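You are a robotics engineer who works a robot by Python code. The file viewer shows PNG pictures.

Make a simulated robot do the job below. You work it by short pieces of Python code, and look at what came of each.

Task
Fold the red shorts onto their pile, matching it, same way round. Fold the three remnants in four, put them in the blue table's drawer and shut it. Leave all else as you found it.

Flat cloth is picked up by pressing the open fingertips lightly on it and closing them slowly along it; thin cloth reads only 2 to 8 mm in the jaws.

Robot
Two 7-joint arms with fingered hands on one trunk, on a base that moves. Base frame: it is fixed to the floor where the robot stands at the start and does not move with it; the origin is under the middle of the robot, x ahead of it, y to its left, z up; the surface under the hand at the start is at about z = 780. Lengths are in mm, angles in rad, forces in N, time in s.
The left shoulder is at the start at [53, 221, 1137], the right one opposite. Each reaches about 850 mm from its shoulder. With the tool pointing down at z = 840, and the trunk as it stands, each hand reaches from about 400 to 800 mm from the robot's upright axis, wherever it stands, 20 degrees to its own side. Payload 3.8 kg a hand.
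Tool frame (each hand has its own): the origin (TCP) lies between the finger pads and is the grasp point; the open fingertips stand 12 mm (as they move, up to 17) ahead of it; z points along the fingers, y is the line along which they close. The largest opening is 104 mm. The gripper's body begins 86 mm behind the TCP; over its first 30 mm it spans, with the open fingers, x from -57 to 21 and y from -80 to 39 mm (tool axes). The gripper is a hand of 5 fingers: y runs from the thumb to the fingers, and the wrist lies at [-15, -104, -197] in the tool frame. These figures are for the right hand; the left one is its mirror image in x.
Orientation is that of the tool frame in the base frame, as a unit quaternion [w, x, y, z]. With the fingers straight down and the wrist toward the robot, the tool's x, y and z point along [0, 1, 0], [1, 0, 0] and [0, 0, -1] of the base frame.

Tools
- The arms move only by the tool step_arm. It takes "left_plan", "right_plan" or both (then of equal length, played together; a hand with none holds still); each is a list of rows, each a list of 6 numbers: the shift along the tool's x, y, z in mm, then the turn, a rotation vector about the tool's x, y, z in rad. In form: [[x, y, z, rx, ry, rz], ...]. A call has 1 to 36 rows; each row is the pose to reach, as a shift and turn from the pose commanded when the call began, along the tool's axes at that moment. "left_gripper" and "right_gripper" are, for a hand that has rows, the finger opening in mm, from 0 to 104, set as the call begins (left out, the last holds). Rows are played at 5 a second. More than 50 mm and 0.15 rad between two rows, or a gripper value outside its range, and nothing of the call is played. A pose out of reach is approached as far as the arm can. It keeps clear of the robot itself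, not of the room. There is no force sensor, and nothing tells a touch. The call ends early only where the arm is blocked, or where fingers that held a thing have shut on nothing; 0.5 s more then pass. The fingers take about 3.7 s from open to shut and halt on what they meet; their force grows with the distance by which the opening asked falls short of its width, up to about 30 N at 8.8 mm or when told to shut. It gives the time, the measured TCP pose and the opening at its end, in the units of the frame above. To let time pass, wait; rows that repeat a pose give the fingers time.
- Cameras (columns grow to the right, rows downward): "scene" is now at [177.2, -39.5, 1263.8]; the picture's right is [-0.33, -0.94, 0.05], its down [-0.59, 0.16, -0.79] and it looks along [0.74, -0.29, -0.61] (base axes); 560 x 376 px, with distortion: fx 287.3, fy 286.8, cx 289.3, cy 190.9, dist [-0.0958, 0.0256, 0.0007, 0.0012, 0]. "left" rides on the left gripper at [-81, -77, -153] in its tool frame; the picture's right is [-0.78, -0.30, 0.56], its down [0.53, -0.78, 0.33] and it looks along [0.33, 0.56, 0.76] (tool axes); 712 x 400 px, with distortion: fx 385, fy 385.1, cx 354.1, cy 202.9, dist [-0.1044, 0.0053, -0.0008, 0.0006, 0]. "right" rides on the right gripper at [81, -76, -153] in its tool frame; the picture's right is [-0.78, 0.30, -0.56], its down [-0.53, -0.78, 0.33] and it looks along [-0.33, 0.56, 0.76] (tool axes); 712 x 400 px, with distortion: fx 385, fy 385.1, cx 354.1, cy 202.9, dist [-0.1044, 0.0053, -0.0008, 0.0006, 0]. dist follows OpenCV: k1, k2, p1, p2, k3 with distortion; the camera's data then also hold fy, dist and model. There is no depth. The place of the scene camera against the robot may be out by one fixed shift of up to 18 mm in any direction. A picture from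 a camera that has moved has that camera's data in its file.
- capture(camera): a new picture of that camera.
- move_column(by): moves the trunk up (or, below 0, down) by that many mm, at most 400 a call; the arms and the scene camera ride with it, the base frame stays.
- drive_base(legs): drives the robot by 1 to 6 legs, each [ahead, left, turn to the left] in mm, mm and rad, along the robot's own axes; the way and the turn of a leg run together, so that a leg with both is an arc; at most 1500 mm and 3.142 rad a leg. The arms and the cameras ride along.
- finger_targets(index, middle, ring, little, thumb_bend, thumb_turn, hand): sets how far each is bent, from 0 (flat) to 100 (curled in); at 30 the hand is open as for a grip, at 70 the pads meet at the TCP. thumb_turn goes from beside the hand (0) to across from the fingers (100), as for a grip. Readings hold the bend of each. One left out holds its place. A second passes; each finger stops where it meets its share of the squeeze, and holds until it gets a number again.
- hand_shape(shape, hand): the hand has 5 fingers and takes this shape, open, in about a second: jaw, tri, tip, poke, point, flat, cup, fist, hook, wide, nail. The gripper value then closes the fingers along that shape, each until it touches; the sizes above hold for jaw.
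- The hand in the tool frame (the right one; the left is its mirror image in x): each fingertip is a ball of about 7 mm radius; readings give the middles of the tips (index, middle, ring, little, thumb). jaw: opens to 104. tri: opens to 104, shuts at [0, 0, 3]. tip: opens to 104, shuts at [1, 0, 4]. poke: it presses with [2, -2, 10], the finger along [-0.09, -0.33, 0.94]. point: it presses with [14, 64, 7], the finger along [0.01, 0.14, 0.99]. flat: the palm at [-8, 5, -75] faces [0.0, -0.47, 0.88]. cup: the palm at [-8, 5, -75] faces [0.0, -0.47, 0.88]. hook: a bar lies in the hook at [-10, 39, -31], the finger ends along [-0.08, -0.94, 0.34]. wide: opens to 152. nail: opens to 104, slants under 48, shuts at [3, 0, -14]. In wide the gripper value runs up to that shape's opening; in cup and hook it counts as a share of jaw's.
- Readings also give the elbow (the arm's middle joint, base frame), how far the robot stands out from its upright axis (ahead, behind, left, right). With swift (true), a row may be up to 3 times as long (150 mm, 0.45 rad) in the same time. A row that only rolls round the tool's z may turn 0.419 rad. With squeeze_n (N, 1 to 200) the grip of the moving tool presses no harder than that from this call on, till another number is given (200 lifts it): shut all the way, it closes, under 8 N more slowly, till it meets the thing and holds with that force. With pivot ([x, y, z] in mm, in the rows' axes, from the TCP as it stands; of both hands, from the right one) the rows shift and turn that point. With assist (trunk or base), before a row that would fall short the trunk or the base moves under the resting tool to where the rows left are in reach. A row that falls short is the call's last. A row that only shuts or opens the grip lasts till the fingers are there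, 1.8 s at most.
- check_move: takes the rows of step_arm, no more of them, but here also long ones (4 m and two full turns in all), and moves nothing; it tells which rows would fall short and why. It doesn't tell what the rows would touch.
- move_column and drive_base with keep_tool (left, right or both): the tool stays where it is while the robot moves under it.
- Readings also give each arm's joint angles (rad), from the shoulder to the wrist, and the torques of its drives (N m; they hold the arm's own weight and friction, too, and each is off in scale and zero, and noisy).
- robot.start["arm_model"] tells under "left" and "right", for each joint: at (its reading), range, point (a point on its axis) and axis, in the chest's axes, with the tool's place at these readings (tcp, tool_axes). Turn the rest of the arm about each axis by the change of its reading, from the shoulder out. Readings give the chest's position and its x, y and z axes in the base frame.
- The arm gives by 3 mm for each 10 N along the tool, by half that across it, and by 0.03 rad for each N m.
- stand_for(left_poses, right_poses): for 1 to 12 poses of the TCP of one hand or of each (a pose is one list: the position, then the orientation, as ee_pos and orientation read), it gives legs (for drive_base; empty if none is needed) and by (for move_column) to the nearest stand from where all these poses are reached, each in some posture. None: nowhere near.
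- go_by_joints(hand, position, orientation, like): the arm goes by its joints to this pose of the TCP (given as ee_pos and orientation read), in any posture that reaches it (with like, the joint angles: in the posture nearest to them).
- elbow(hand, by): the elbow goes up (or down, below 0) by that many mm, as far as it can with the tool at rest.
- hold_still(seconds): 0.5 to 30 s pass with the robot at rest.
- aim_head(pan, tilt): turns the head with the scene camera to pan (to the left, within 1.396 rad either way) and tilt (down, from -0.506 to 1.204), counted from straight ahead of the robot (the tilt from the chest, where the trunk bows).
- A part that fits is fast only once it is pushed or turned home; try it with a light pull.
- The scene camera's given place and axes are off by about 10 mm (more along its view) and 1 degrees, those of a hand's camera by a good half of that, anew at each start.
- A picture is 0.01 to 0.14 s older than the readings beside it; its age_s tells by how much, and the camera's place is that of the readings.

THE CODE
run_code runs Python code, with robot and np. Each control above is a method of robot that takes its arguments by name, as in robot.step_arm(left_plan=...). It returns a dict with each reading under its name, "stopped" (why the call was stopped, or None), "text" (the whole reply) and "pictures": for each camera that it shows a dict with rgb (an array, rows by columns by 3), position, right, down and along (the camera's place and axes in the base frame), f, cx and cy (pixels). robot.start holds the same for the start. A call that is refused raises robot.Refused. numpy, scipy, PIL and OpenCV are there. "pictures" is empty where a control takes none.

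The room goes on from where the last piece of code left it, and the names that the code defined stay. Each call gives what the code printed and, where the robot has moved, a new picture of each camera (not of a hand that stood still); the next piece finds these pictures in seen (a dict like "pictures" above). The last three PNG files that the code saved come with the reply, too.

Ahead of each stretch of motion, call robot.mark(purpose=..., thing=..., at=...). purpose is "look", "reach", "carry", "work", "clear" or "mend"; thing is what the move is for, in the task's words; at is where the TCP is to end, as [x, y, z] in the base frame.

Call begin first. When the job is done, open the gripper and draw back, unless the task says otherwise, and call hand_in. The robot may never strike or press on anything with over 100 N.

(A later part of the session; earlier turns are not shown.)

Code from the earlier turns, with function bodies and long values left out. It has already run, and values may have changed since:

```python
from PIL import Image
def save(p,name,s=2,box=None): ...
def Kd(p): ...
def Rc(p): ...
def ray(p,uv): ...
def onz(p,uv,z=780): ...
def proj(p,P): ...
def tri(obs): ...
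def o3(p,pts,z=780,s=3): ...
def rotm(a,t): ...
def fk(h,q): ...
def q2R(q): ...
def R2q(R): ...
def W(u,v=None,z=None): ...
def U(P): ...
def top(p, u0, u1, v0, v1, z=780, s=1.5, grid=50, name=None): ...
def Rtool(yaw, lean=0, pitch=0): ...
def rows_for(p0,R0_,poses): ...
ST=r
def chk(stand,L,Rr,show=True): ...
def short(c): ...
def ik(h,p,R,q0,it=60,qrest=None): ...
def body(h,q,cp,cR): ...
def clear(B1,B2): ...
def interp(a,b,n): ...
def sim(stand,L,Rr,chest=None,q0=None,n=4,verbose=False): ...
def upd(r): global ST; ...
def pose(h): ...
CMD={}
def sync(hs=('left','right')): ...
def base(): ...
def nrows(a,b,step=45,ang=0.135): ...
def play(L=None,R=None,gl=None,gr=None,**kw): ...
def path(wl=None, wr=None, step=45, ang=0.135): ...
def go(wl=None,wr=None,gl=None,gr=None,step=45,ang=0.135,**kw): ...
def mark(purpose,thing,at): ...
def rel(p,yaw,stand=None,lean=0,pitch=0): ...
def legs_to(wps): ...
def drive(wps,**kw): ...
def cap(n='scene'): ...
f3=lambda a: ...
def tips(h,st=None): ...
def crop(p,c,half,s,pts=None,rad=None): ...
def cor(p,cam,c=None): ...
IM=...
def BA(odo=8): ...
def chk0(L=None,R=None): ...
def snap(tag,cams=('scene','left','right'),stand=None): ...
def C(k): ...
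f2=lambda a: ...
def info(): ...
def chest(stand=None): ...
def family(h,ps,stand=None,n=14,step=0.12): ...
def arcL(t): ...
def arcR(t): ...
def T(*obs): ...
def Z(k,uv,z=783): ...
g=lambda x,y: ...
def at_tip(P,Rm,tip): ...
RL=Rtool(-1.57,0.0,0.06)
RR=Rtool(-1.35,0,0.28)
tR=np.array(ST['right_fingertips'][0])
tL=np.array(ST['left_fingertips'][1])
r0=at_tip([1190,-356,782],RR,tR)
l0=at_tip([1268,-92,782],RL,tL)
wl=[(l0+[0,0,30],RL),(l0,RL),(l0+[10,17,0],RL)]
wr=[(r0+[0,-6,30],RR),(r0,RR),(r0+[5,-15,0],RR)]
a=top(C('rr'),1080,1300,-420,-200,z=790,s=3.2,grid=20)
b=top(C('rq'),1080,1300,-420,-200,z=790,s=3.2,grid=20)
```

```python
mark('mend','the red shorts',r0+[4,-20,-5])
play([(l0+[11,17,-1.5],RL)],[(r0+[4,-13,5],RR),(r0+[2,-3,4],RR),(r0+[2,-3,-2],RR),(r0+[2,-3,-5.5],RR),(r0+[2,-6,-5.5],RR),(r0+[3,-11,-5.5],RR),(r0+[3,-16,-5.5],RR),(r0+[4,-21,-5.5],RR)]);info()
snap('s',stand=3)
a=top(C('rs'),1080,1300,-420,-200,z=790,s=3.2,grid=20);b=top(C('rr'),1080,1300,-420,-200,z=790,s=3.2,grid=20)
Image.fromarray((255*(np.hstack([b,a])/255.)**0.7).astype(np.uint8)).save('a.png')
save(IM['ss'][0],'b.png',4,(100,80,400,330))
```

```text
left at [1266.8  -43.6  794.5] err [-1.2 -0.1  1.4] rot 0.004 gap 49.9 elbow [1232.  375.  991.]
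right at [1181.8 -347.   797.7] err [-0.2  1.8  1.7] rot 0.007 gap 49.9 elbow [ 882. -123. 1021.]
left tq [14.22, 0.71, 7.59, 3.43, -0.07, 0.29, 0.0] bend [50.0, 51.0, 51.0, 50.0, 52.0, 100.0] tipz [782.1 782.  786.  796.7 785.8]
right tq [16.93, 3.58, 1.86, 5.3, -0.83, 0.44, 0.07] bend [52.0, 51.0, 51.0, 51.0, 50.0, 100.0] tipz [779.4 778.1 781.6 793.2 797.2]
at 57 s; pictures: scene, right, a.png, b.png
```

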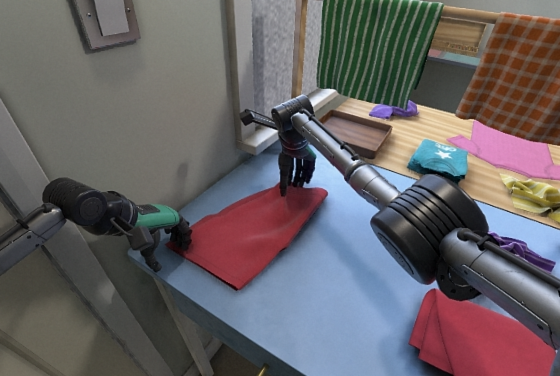

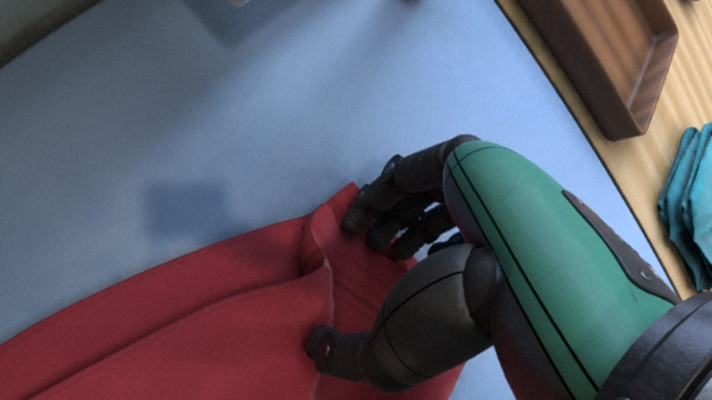

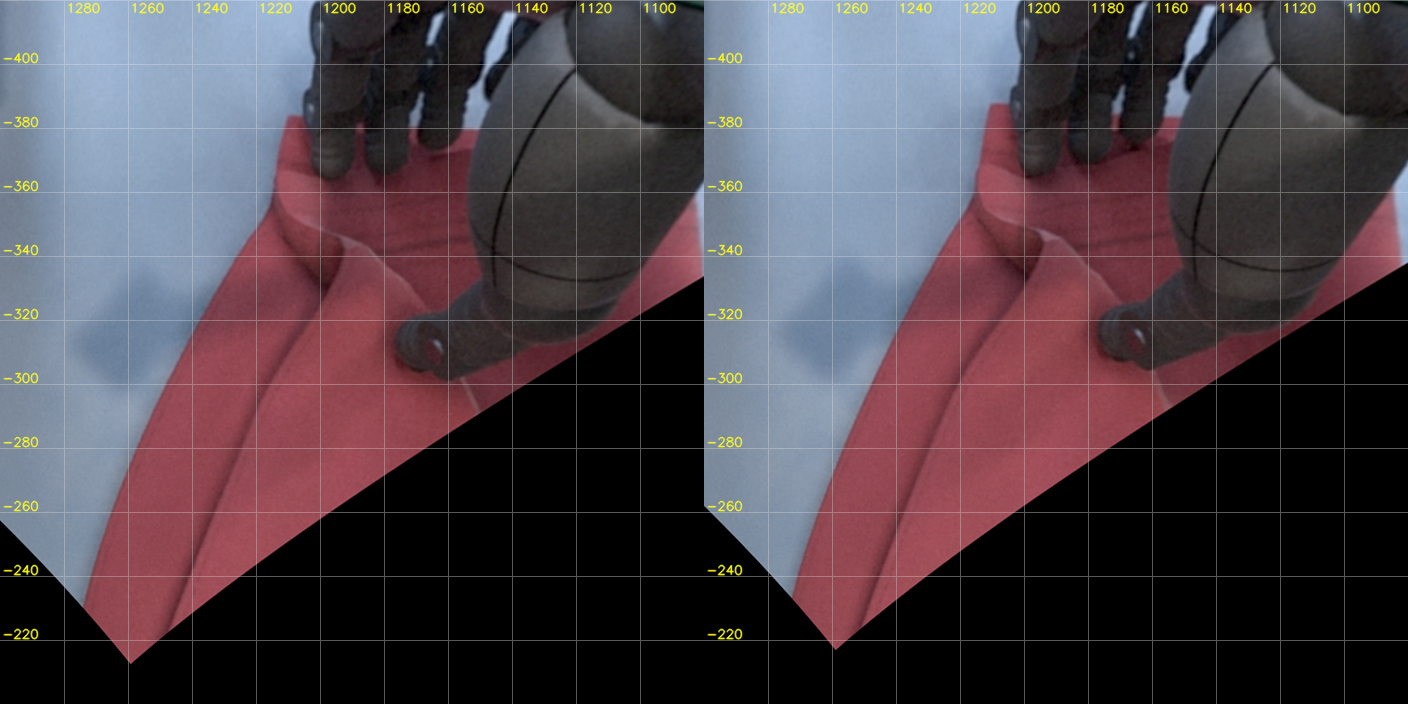

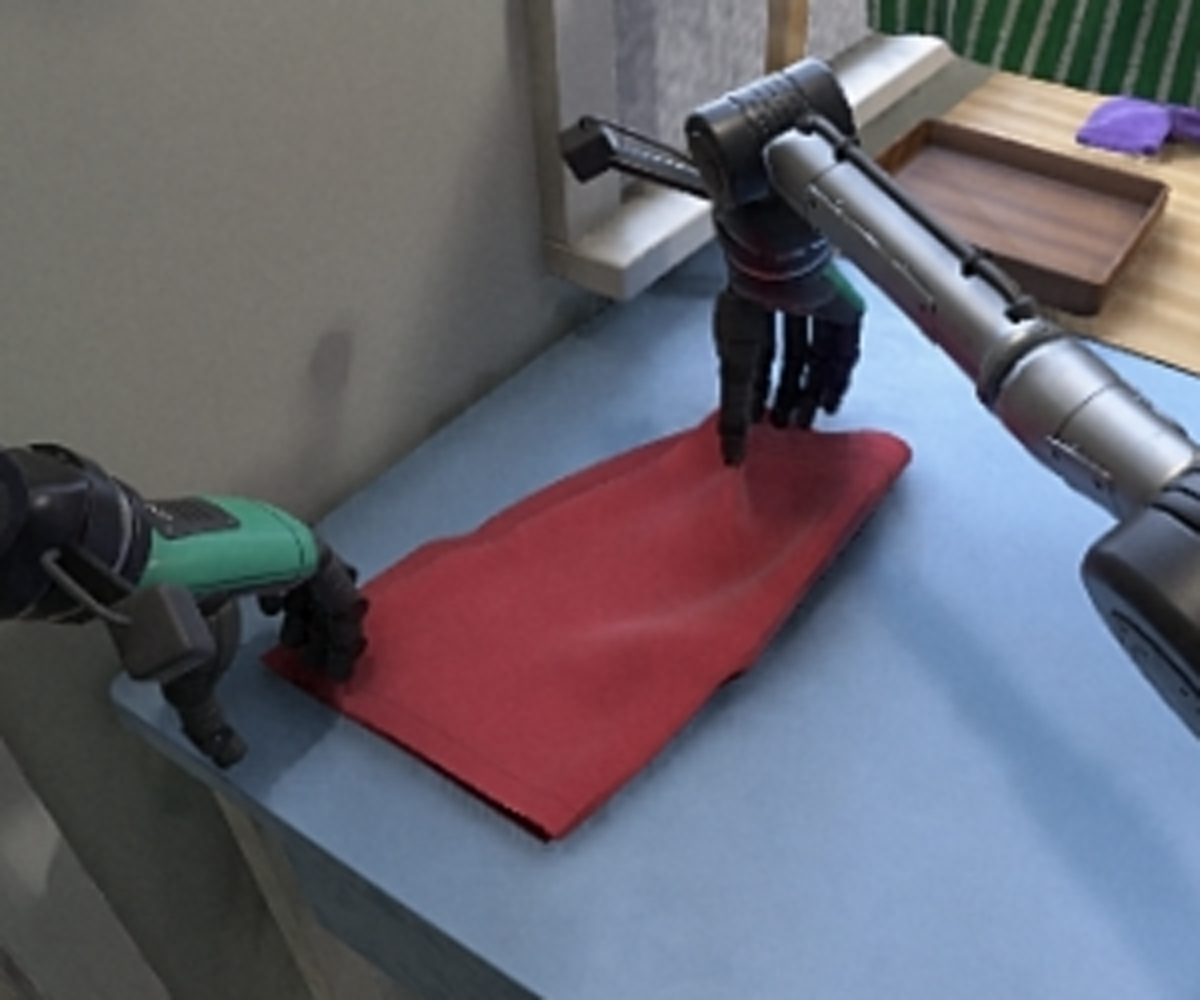

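```python
RR=Rtool(-np.pi/2)
print(chk0(None,[([1165,-368,787],RR)]))
mark('reach','the red shorts',[1165,-368,787])
go(None,[([1178,-356,812],Rtool(-1.42,0,0.2)),([1166,-369,806],RR),([1165,-369,793],RR),([1165,-369,787],RR)],gr=42,step=14);info()
print(U(tips('right')))
snap('t',stand=3);save(IM['rt'][0],'c.png',2)
```

```text
OK
STOPPED: stopped in row 4 (right hand): the held thing left the tool; the commanded pose is now the measured one
right at [1168.3 -364.9  808.3] err [ 3.3  4.1 21.3] rot 0.066 gap 39.7 elbow [ 855. -125.  989.]
time: 58.3
left_ee_pos: [1260.4, 134.6, 794.6]
left_orientation: [-0.028, 0.997, 0.07, -0.002]
left_finger_gap: 49.6
left_shape: jaw
left_bend: [51.0, 51.0, 51.0, 50.0, 52.0, 100.0]
left_fingertips: [[-5.7, 32.8, 3.6], [11.0, 31.8, 3.7], [28.2, 31.4, -0.3], [43.3, 35.3, -11.2], [0.2, -32.8, 3.5]]
left_joint angles: [1.091, 0.529, -1.091, 1.491, 1.075, -1.049, -0.087]
left_joint torques: [14.03, 0.46, 7.38, 3.33, -0.21, 0.37, 0.04]
left_elbow: [1167.1, 544.0, 991.2]
right_ee_pos: [1208.0, -197.1, 808.3]
right_orientation: [-0.025, 0.995, 0.092, -0.001]
right_finger_gap: 39.7
right_shape: jaw
ri
left tq [14.03, 0.46, 7.38, 3.33, -0.21, 0.37, 0.04] bend [51.0, 51.0, 51.0, 50.0, 52.0, 100.0] tipz [782.2 782.1 786.1 796.8 785.9]
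right tq [18.09, 1.6, 2.75, 5.69, -0.72, 0.38, 0.02] bend [54.0, 54.0, 54.0, 54.0, 55.0, 100.0] tipz [796.6 795.9 799.9 810.9 799.2]
[[1175.51 -392.02  803.64]
 [1158.34 -393.13  802.88]
 [1142.1  -395.04  806.88]
 [1127.01 -398.55  817.91]
 [1167.34 -335.38  806.17]]
at 58 s; pictures: scene, right, c.png
```

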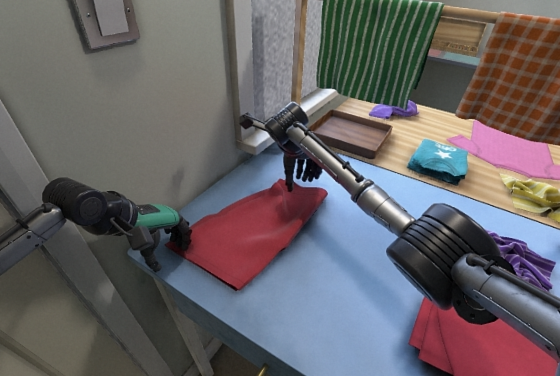

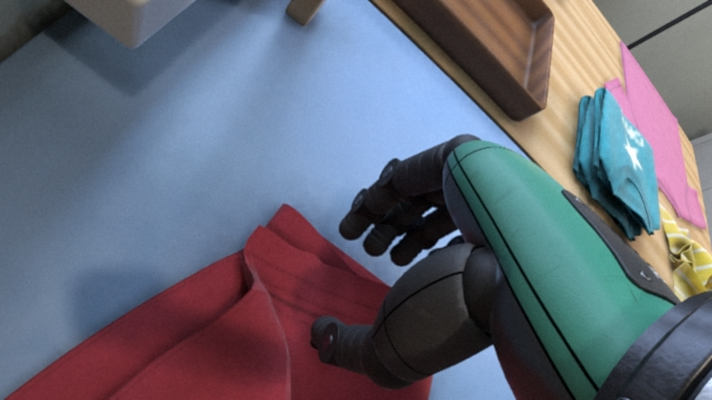

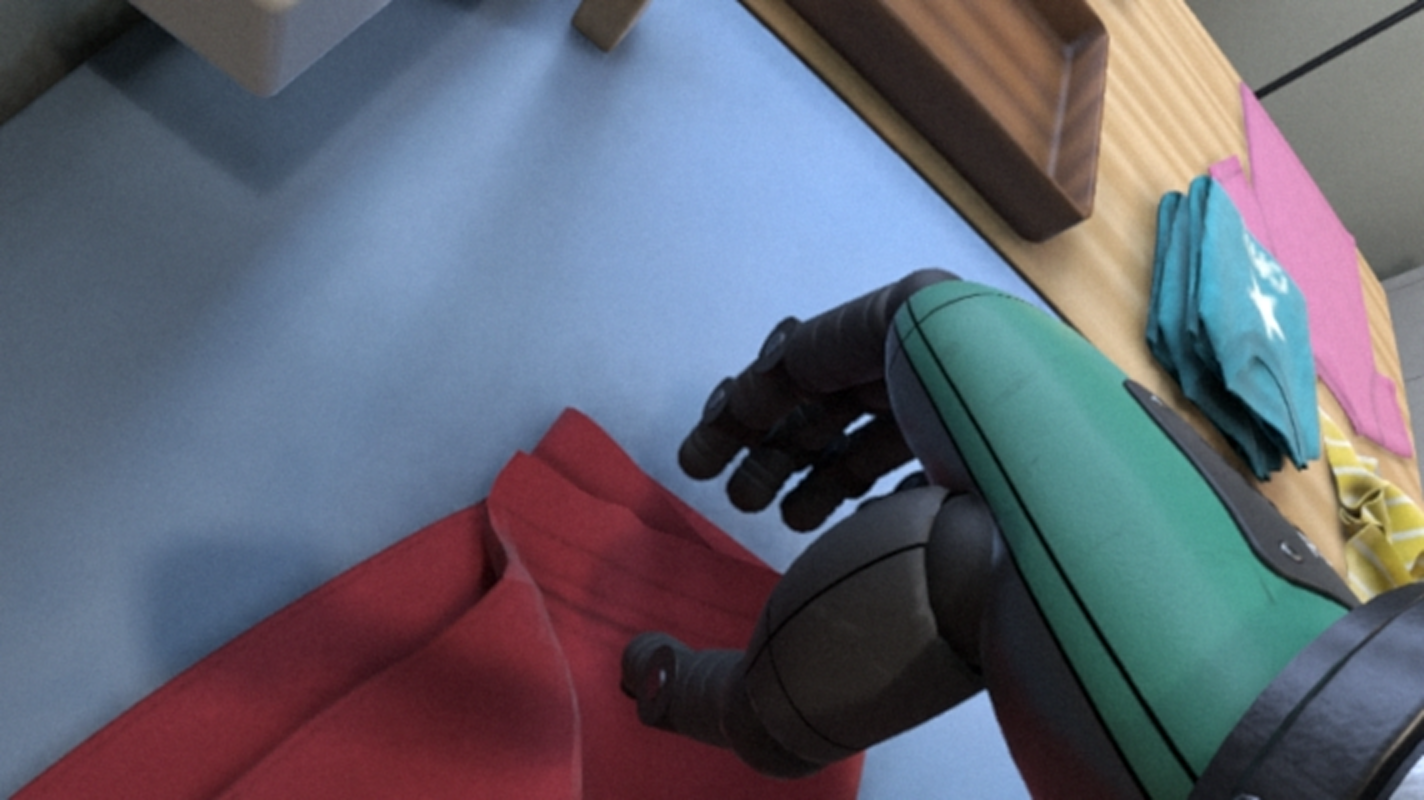

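```python
go(None,[([1167,-367,796],RR),([1167,-367,787],RR)],step=12);info()
print(U(tips('right')))
mark('work','the red shorts',[1167,-352,787])
play(None,[([1167,-367+k,787],RR) for k in(1,3,6,9,12,14,15,15)],gr=0);info()
print(U(tips('right')))
snap('u',stand=3);save(IM['ru'][0],'c.png',2);save(IM['su'][0],'b.png',4,(100,80,400,330))
```

```text
right at [1167.3 -366.7  790.2] err [0.3 0.3 3.2] rot 0.007 gap 41.0 elbow [ 857. -120.  984.]
left tq [14.27, -0.28, 8.05, 3.4, -0.02, 0.46, 0.03] bend [51.0, 51.0, 51.0, 50.0, 52.0, 100.0] tipz [782.6 782.5 786.5 797.1 786.4]
right tq [14.74, 1.09, 2.57, 4.39, -0.34, 0.11, -0.05] bend [54.0, 54.0, 54.0, 54.0, 54.0, 100.0] tipz [779.7 779.  783.2 794.4 779.9]
[[1173.34 -394.24  786.72]
 [1156.14 -394.69  786.05]
 [1139.85 -395.76  790.17]
 [1124.67 -398.18  801.37]
 [1165.56 -337.86  786.88]]
right at [1167.3 -353.3  790.4] err [ 0.3 -1.3  3.4] rot 0.002 gap 0.0 elbow [ 851. -118.  975.]
left tq [14.63, 0.22, 8.03, 3.5, -0.06, 0.56, 0.02] bend [51.0, 51.0, 51.0, 50.0, 52.0, 100.0] tipz [782.7 782.4 786.4 797.  786.3]
right tq [12.94, -0.31, 1.98, 4.06, 0.17, -0.18, -0.06] bend [71.0, 71.0, 72.0, 72.0, 65.0, 100.0] tipz [781.2 779.7 781.7 796.7 781.9]
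[[1173.35 -353.45  788.21]
 [1155.95 -352.97  786.68]
 [1139.64 -352.69  788.74]
 [1125.12 -355.6   803.72]
 [1168.33 -340.26  788.9 ]]
at 63 s; pictures: scene, right, c.png, b.png
```

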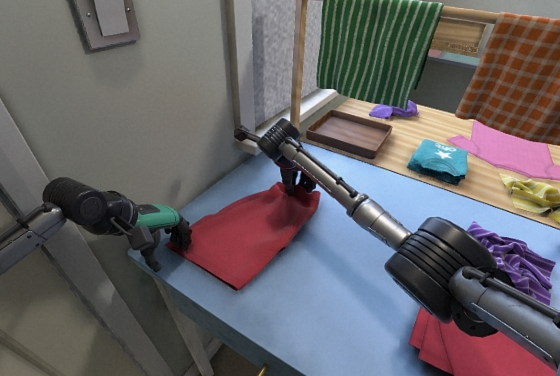

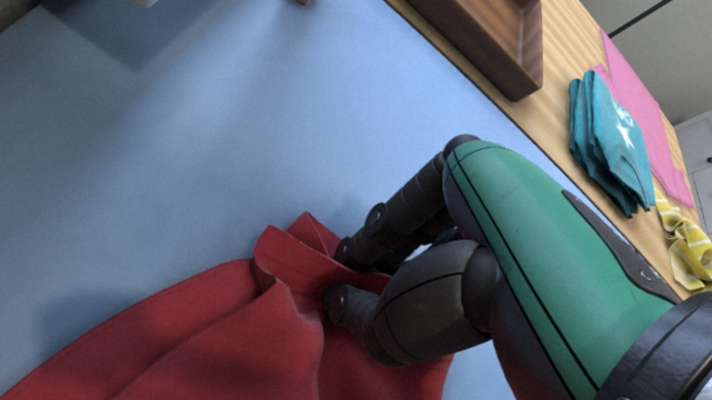

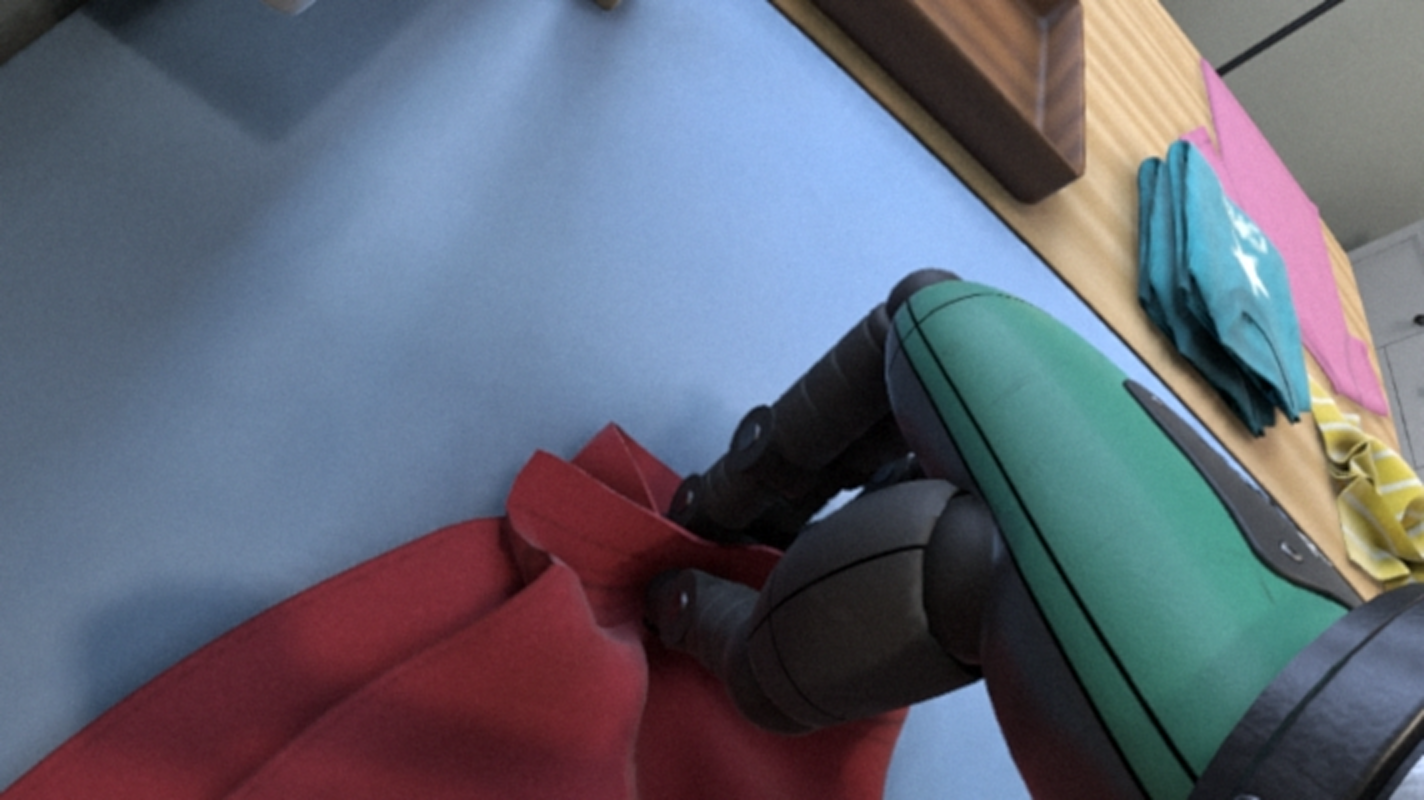

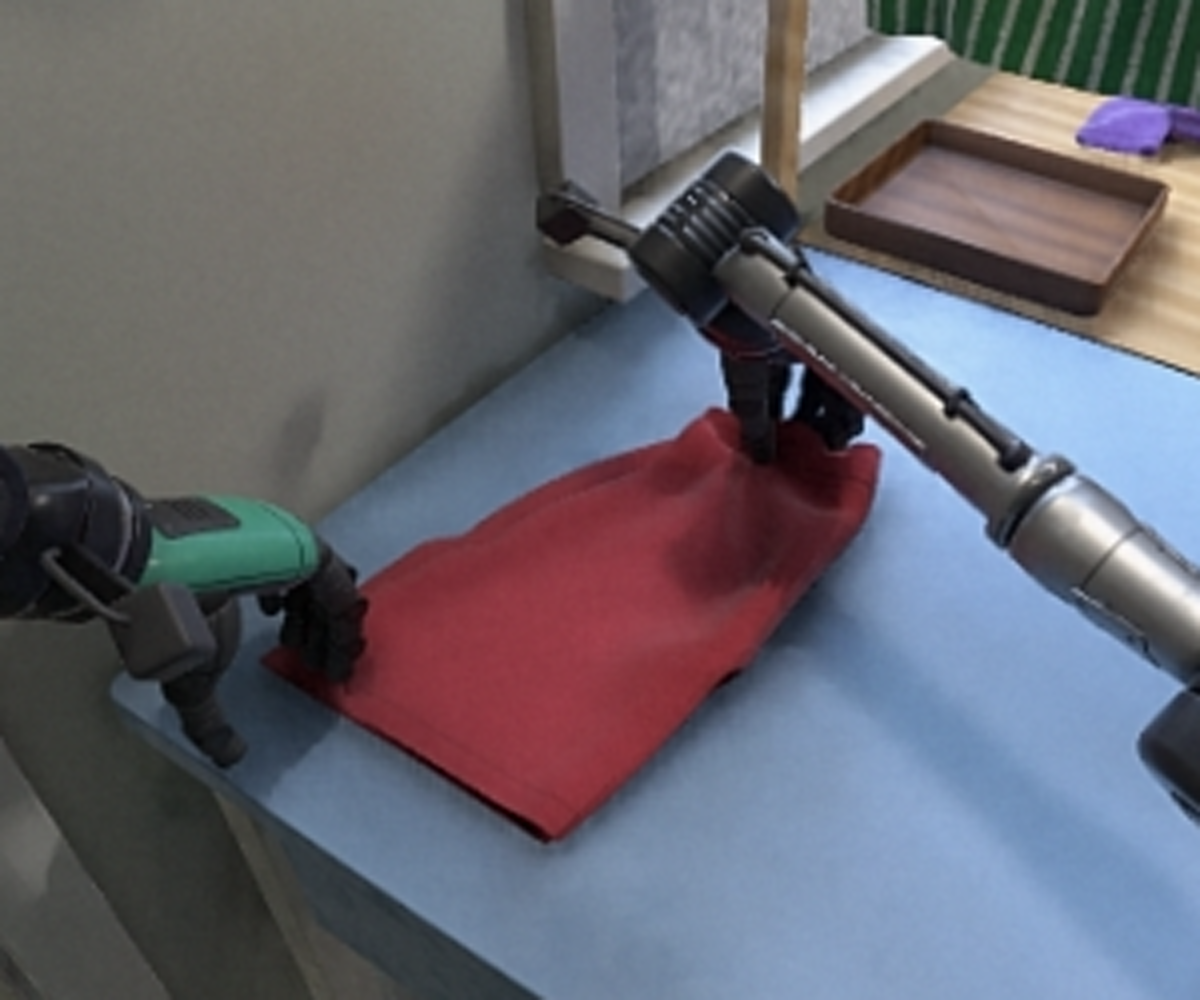

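```python
mark('carry','the red shorts',[1167,-335,870])
go([([1262,-44,815],Rtool(-1.57,0,0.03)),([1200,-20,900],Rtool(-1.57,0,-0.1))],[([1167,-350,812],RR),([1167,-335,870],Rtool(-np.pi/2,0,-0.12))],step=[12,30]);info()
snap('v',stand=3);save(IM['rv'][0],'c.png',2);save(IM['sv'][0],'b.png',5,(200,100,400,300));save(IM['lv'][0],'a.png',2)
```

```text
left at [1200.3  -19.1  900.4] err [0.3 0.9 0.4] rot 0.003 gap 49.8 elbow [1243.  423. 1004.]
right at [1167.5 -334.7  870.1] err [0.5 0.3 0.1] rot 0.004 gap 0.0 elbow [ 843. -123.  977.]
left tq [13.3, -0.08, 8.87, 3.05, -0.12, 0.79, 0.02] bend [50.0, 51.0, 51.0, 50.0, 52.0, 100.0] tipz [893.3 893.  896.9 908.1 886.6]
right tq [17.4, 1.03, 3.9, 5.44, -0.89, 0.27, -0.02] bend [71.0, 72.0, 72.0, 72.0, 65.0, 100.0] tipz [860.9 859.2 861.5 876.8 860. ]
at 65 s; pictures: scene, right, left, c.png, b.png, a.png
```

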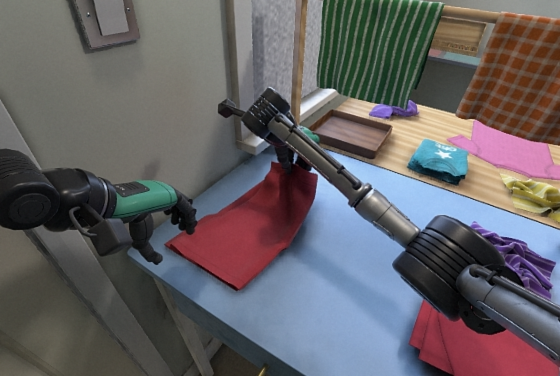

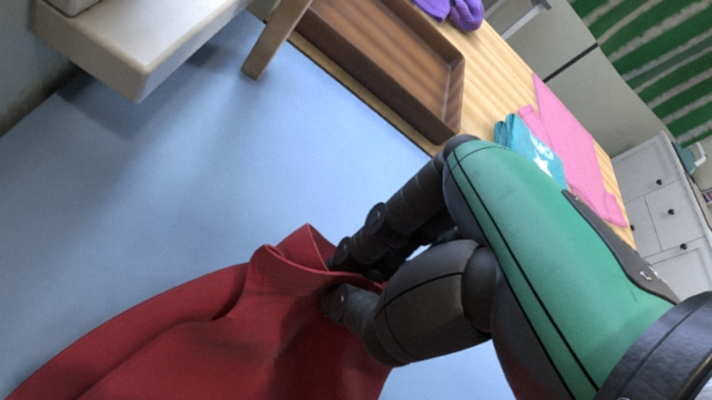

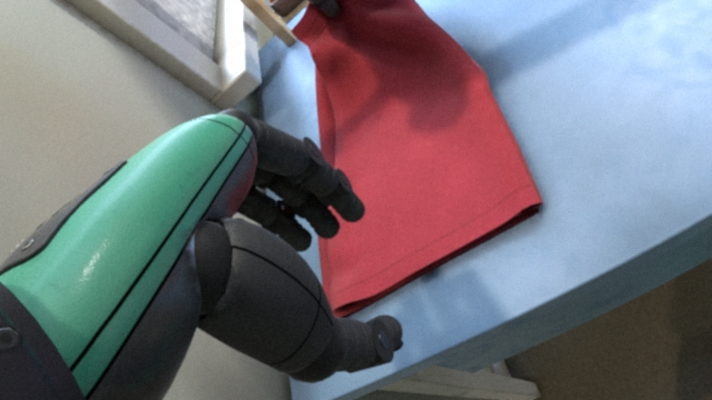

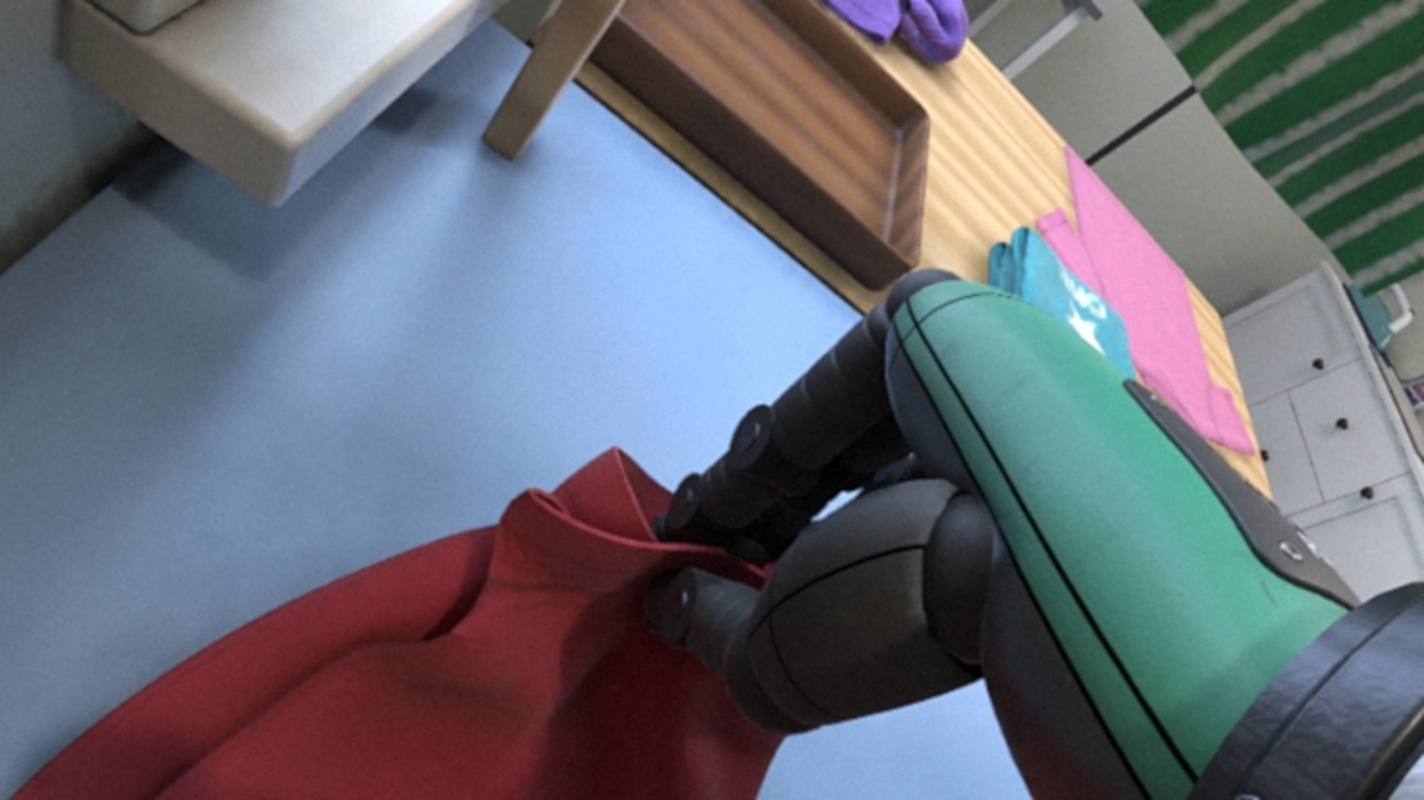

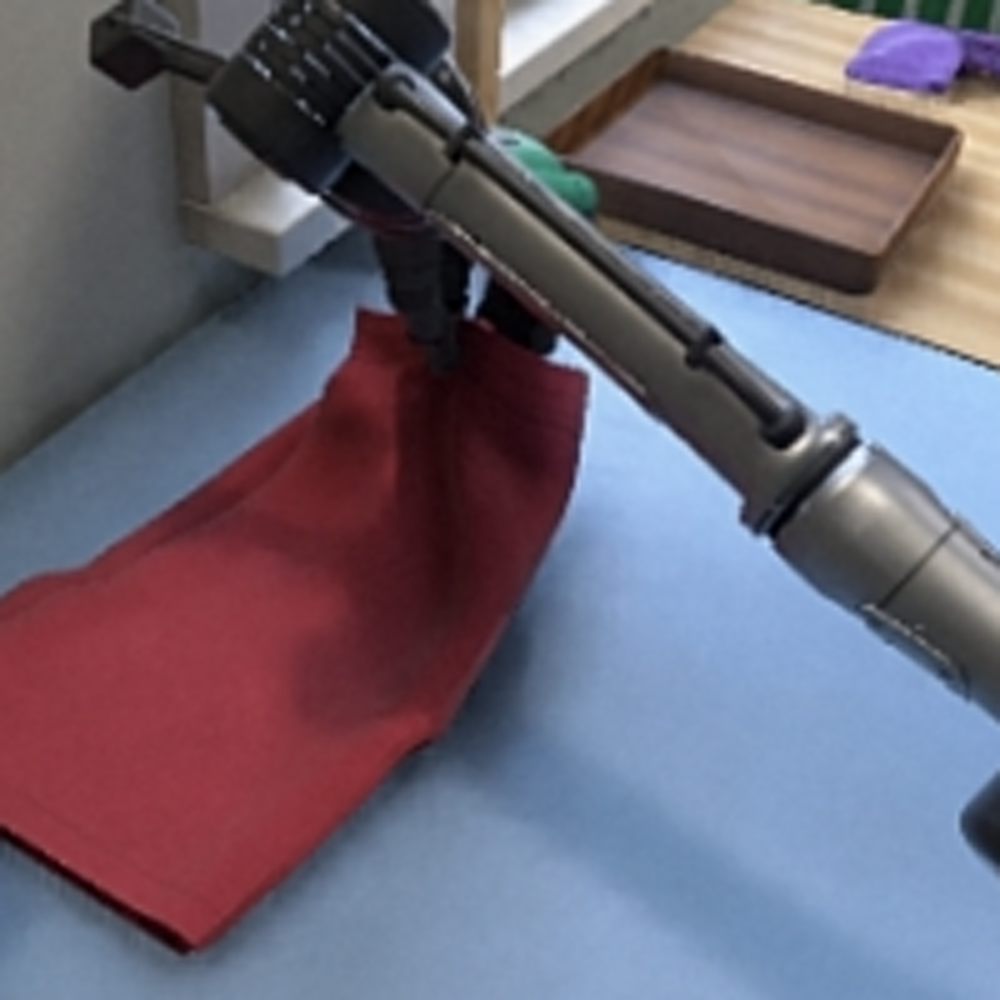

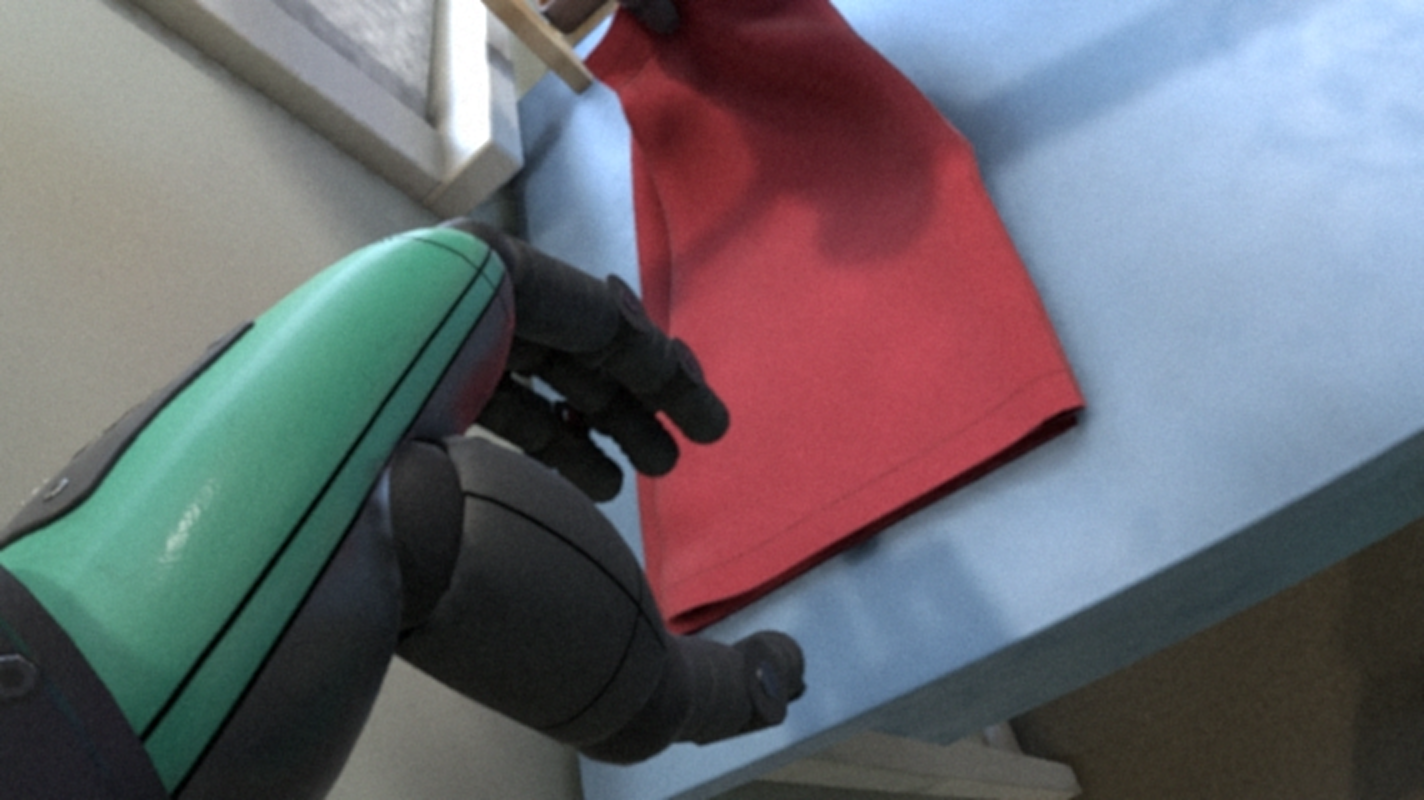

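```python
SP=np.array([830,450,-1.5])
def via(ps,stand):
    # the pose which, carried along by the base, becomes ps at the given stand
    b=base();Rz=rotm([0,0,1],b[2]-stand[2])
    return np.array([b[0],b[1],0])+Rz@(np.array(ps[0],float)-[stand[0],stand[1],0]),Rz@ps[1]
hang=([700,-130,1135],Rtool(-np.pi/2,0,-0.55));lk=([950,-60,930],Rtool(-2.15,0,-0.25))
h1=via(hang,SP);l1=via(lk,SP);print(h1[0],l1[0])
wr=[([1165,-295,955],Rtool(-np.pi/2,0,-0.25)),([1158,-245,1035],Rtool(-1.5,0,-0.4)),([1148,-212,1100],Rtool(-1.25,0,-0.5)),h1]
wl=[([1225,0,920],Rtool(-1.5,0,-0.18)),l1]
print(chk0(wl+[l1,l1],wr))
f=family('left',l1);print([(tuple(np.round(e).astype(int).tolist())) for k,e,q in f[::4]])
mark('carry','the red shorts',hang[0])
go(wl,wr,step=32,ang=0.1)
snap('w',stand=3);save(IM['sw'][0],'b.png',3)
```

```text
[1133.62 -210.54 1135.  ] [1253.91   19.53  930.  ]
OK
[(1264, 487, 1174), (1265, 495, 1130), (1260, 497, 1088), (1249, 493, 1042), (1219, 475, 974), (1176, 441, 918), (1119, 390, 880)]
left at [1253.8   19.2  930.2] err [-0.1 -0.3  0.2] rot 0.007 gap 49.8 elbow [1240.  488. 1017.]
right at [1134.2 -210.2 1135.1] err [0.6 0.4 0.1] rot 0.002 gap 0.0 elbow [ 805. -148.  979.]
at 69 s; pictures: scene, right, left, b.png
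```

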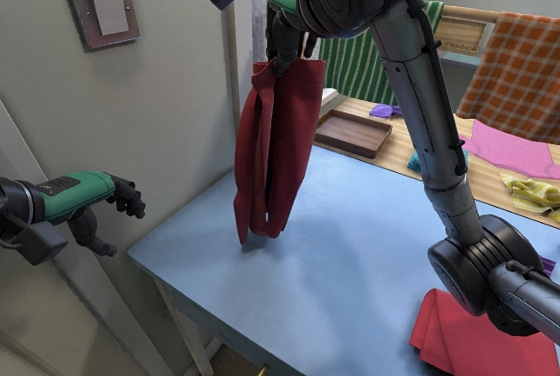

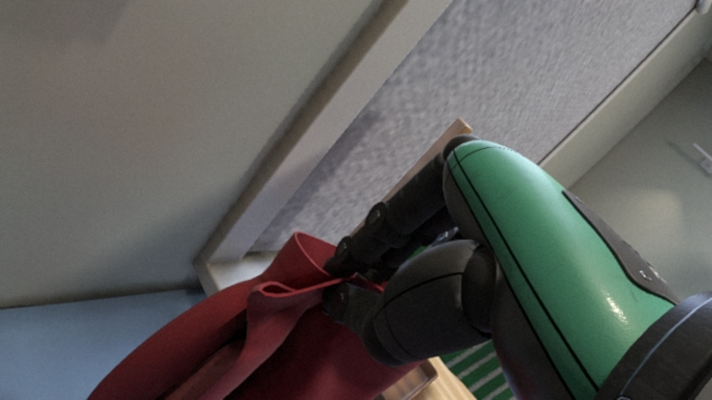

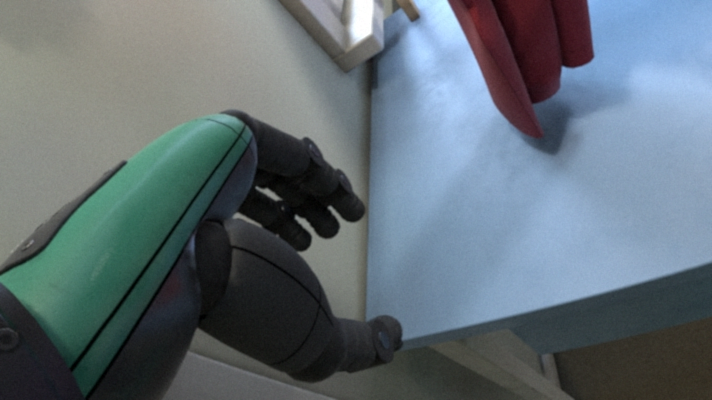

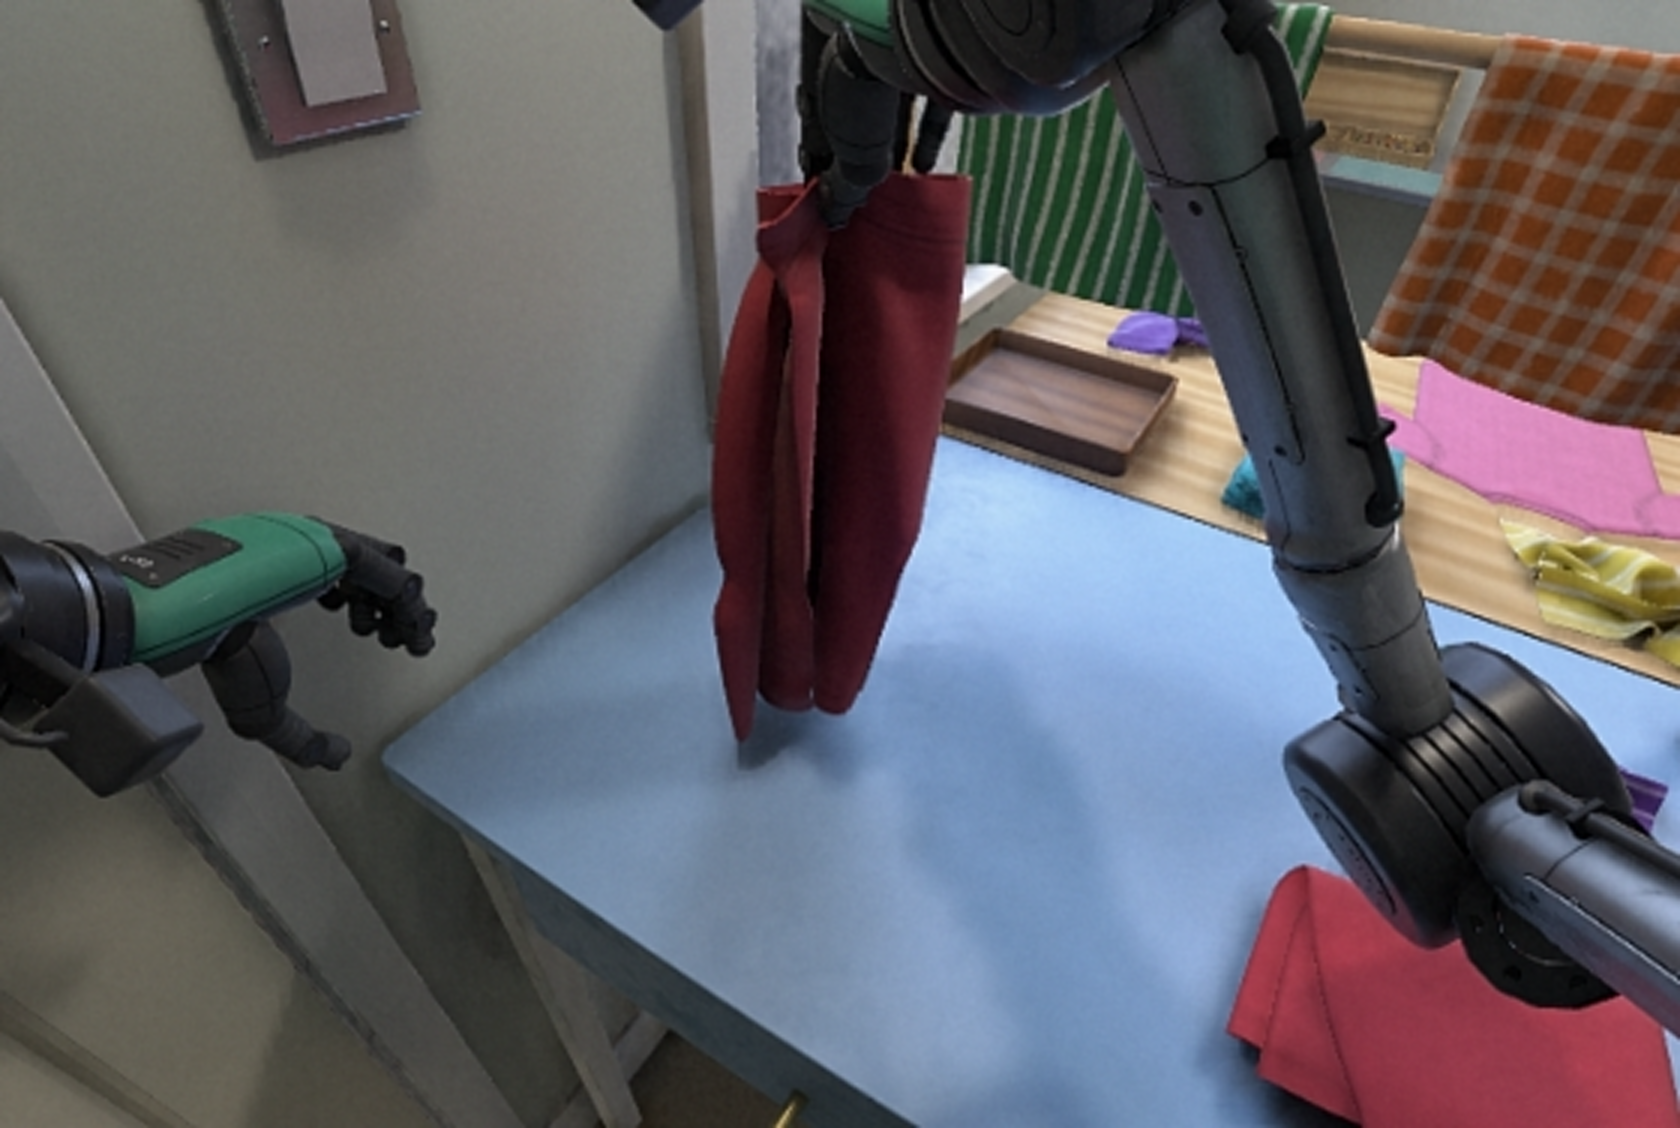

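```python
yw=-1.35;dv=np.array([np.cos(yw),np.sin(yw),0])
def lp(s,z,pitch): return (np.array([1040,-60,z])+dv*s,Rtool(yw,0,pitch))
wr=[([1085,-130,1138],Rtool(-1.05,0,-0.52)),lp(0,1130,-0.5),lp(45,1085,-0.48),lp(110,1020,-0.45),lp(190,950,-0.4),lp(280,885,-0.32),lp(350,840,-0.25),lp(390,822,-0.2)]
print(chk0(None,wr));print(wr[-1][0])
f=family('right',wr[1]);print([(tuple(np.round(e).astype(int).tolist())) for k,e,q in f[::4]])
print('low corner',T(('sw',f3((743,742))),('lw',(541,138))),T(('sw',f3((800,712))),('lw',(540,103))),T(('sw',f3((838,714))),('lw',(585,66))))
```

```text
OK
[1125.41 -440.53  822.  ]
[(742, -51, 1397), (742, -51, 1397), (742, -51, 1397), (748, -66, 1389), (772, -115, 1347), (772, -115, 1347), (772, -115, 1347)]
low corner (array([1169.9, -161.6,  766.4]), [2.4, 2.4]) (array([1157.3, -215.2,  756.3]), [3.8, 3.8]) (array([1112. , -194.6,  795.5]), [0.1, 0.1])
at 72 s; pictures: scene
```

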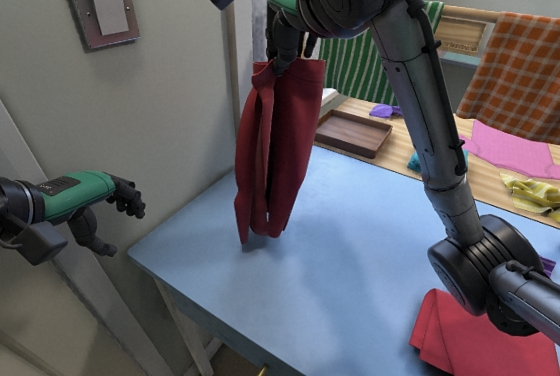

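```python
def follow(h,wps,stand=None,n=4):
    cp,cR=chest(stand);q=np.array(ST[h+'_joint angles']);cur=CMD[h] if stand is None else None
    if cur is None:
        t,R,_,_=fk(h,q);cur=(cR@t+cp,cR@R)
    for w in wps:
        for p,R in interp(cur,(np.array(w[0],float),w[1]),n): q,e,er=ik(h,cR.T@(p-cp),cR.T@R,q)
        cur=(np.array(w[0],float),w[1]);P=fk(h,q)[2]@cR.T+cp
        print(np.round(cur[0]),'e %.0f'%e,'elbow',np.round(P[3]),'wrist',np.round(P[5]),q)
wr=[([1090,-145,1136],Rtool(-1.0,0,-0.65)),lp(30,1126,-0.75),lp(70,1085,-0.7),lp(130,1020,-0.6),lp(205,950,-0.5),lp(290,885,-0.38),lp(355,842,-0.28),lp(390,824,-0.22)]
follow('right',wr);print(chk0(None,wr))
```

```text
[1090. -145. 1136.] e 0 elbow [844. -95. 946.] wrist [ 968.   17. 1230.] [ 0.92  0.2  -0.53  2.37 -0.39 -1.97  0.52]
[1047.  -89. 1126.] e 0 elbow [872.  20. 904.] wrist [ 986.  113. 1199.] [ 0.7  -0.15 -0.78  2.36 -1.28 -1.96  0.35]
[1055. -128. 1085.] e 0 elbow [838.  15. 884.] wrist [ 995.   70. 1169.] [ 0.6  -0.07 -0.67  2.35 -1.14 -1.86  0.46]
[1068. -187. 1020.] e 0 elbow [803.  13. 869.] wrist [1011.    3. 1124.] [ 0.48 -0.   -0.48  2.27 -0.94 -1.71  0.59]
[1085. -260.  950.] e 0 elbow [787.   1. 866.] wrist [1029.  -82. 1073.] [ 0.46  0.04 -0.28  2.07 -0.74 -1.53  0.67]
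[1104. -343.  885.] e 0 elbow [800. -29. 881.] wrist [1052. -180. 1029.] [ 0.56  0.08 -0.12  1.73 -0.55 -1.35  0.69]
[1118. -406.  842.] e 0 elbow [822. -63. 908.] wrist [1069. -259. 1003.] [ 0.72  0.11 -0.05  1.39 -0.44 -1.22  0.68]
[1125. -441.  824.] e 0 elbow [839. -85. 934.] wrist [1079. -302.  994.] [ 0.85  0.13 -0.02  1.14 -0.39 -1.14  0.67]
OK
at 72 s; pictures: scene
```

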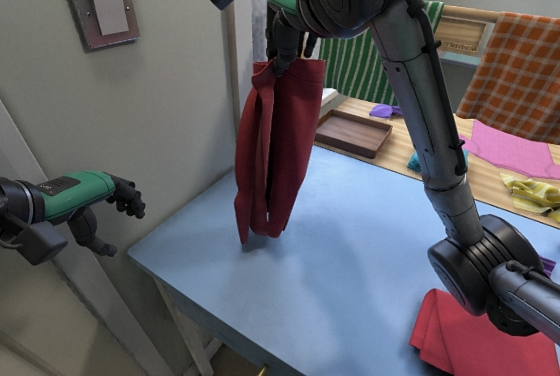

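```python
yw=-1.15;dv=np.array([np.cos(yw),np.sin(yw),0]);lv=np.array([-np.sin(yw),np.cos(yw),0])
def lp(s,z,pitch): return (np.array([1020,-100,z])+dv*s,Rtool(yw,0,pitch))
wr=[([1075,-150,1138],Rtool(-0.95,0,-0.66)),lp(0,1132,-0.75),lp(10,1118,-0.74),lp(45,1085,-0.7),lp(110,1020,-0.6),lp(190,950,-0.5),lp(280,885,-0.38),lp(345,842,-0.28),lp(380,824,-0.22)]
follow('right',wr);print(chk0(None,wr))
mark('mend','the red shorts',wr[-1][0])
go(None,wr[:4],step=20,ang=0.07);print(ST['right_joint angles'])
snap('x',stand=3);save(IM['sx'][0],'b.png',3)
```

```text
[1075. -150. 1138.] e 0 elbow [ 823. -113.  948.] wrist [ 944.    7. 1230.] [ 0.91  0.29 -0.48  2.44 -0.26 -1.96  0.54]
[1020. -100. 1132.] e 21 elbow [857. -12. 904.] wrist [ 951.   85. 1204.] [ 0.72 -0.04 -0.7   2.48 -1.01 -1.98  0.27]
[1024. -109. 1118.] e 21 elbow [839. -28. 899.] wrist [ 954.   74. 1191.] [ 0.71  0.04 -0.68  2.48 -0.93 -1.98  0.35]
[1038. -141. 1085.] e 12 elbow [793. -76. 903.] wrist [ 955.   37. 1166.] [ 0.69  0.27 -0.63  2.48 -0.68 -1.97  0.58]
[1065. -200. 1020.] e 0 elbow [745. -74. 888.] wrist [ 971.  -26. 1124.] [ 0.54  0.35 -0.46  2.38 -0.49 -1.74  0.71]
[1098. -273.  950.] e 0 elbow [737. -77. 889.] wrist [1008. -110. 1073.] [ 0.52  0.37 -0.35  2.09 -0.35 -1.5   0.77]
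[1134. -356.  885.] e 0 elbow [766. -95. 907.] wrist [1051. -206. 1029.] [ 0.66  0.35 -0.31  1.66 -0.21 -1.27  0.76]
[1161. -415.  842.] e 0 elbow [ 808. -112.  939.] wrist [1084. -280. 1003.] [ 0.85  0.3  -0.3   1.24 -0.13 -1.1   0.7 ]
[1175. -447.  824.] e 0 elbow [ 840. -123.  972.] wrist [1102. -321.  994.] [ 1.01  0.26 -0.31  0.92 -0.08 -0.99  0.65]
right: row 2, 3, 4 (row 2: joint 4, 6 at its end (1 is at the shoulder); short by 44.0 mm and 0.122 rad; another posture of the arm reaches the last pose; wi
right at [1052.9 -129.2 1135.8] err [14.5 11.8 50.8] rot 0.120 gap 0.0 elbow [840. -75. 927.]
time: 74.2
left_ee_pos: [1238.6, 195.0, 930.0]
left_orientation: [0.122, 0.975, 0.183, 0.022]
left_finger_gap: 49.8
left_shape: jaw
left_bend: [50.0, 51.0, 51.0, 50.0, 52.0, 100.0]
left_fingertips: [[-5.8, 31.9, 3.4], [11.0, 31.8, 3.7], [28.2, 31.4, -0.3], [43.3, 35.3, -11.2], [0.2, -32.8, 3.5]]
left_joint angles: [0.972, 0.916, -0.866, 2.112, 0.916, -0.995, 0.389]
left_joint torques: [12.37, 1.95, 8.88, 3.04, -0.45, 0.75, 0.05]
left_elbow: [1159.1, 658.3, 1018.0]
right_ee_pos: [1060.6, 20.0, 1135.8]
right_orientation: [0.321, 0.886, 0.314, 0.114]
right_finger_gap: 0.0
right_shape: jaw
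right_b
[0.836, 0.154, -0.546, 2.515, -0.552, -2.009, 0.421]
at 75 s; pictures: scene, right, b.png
```

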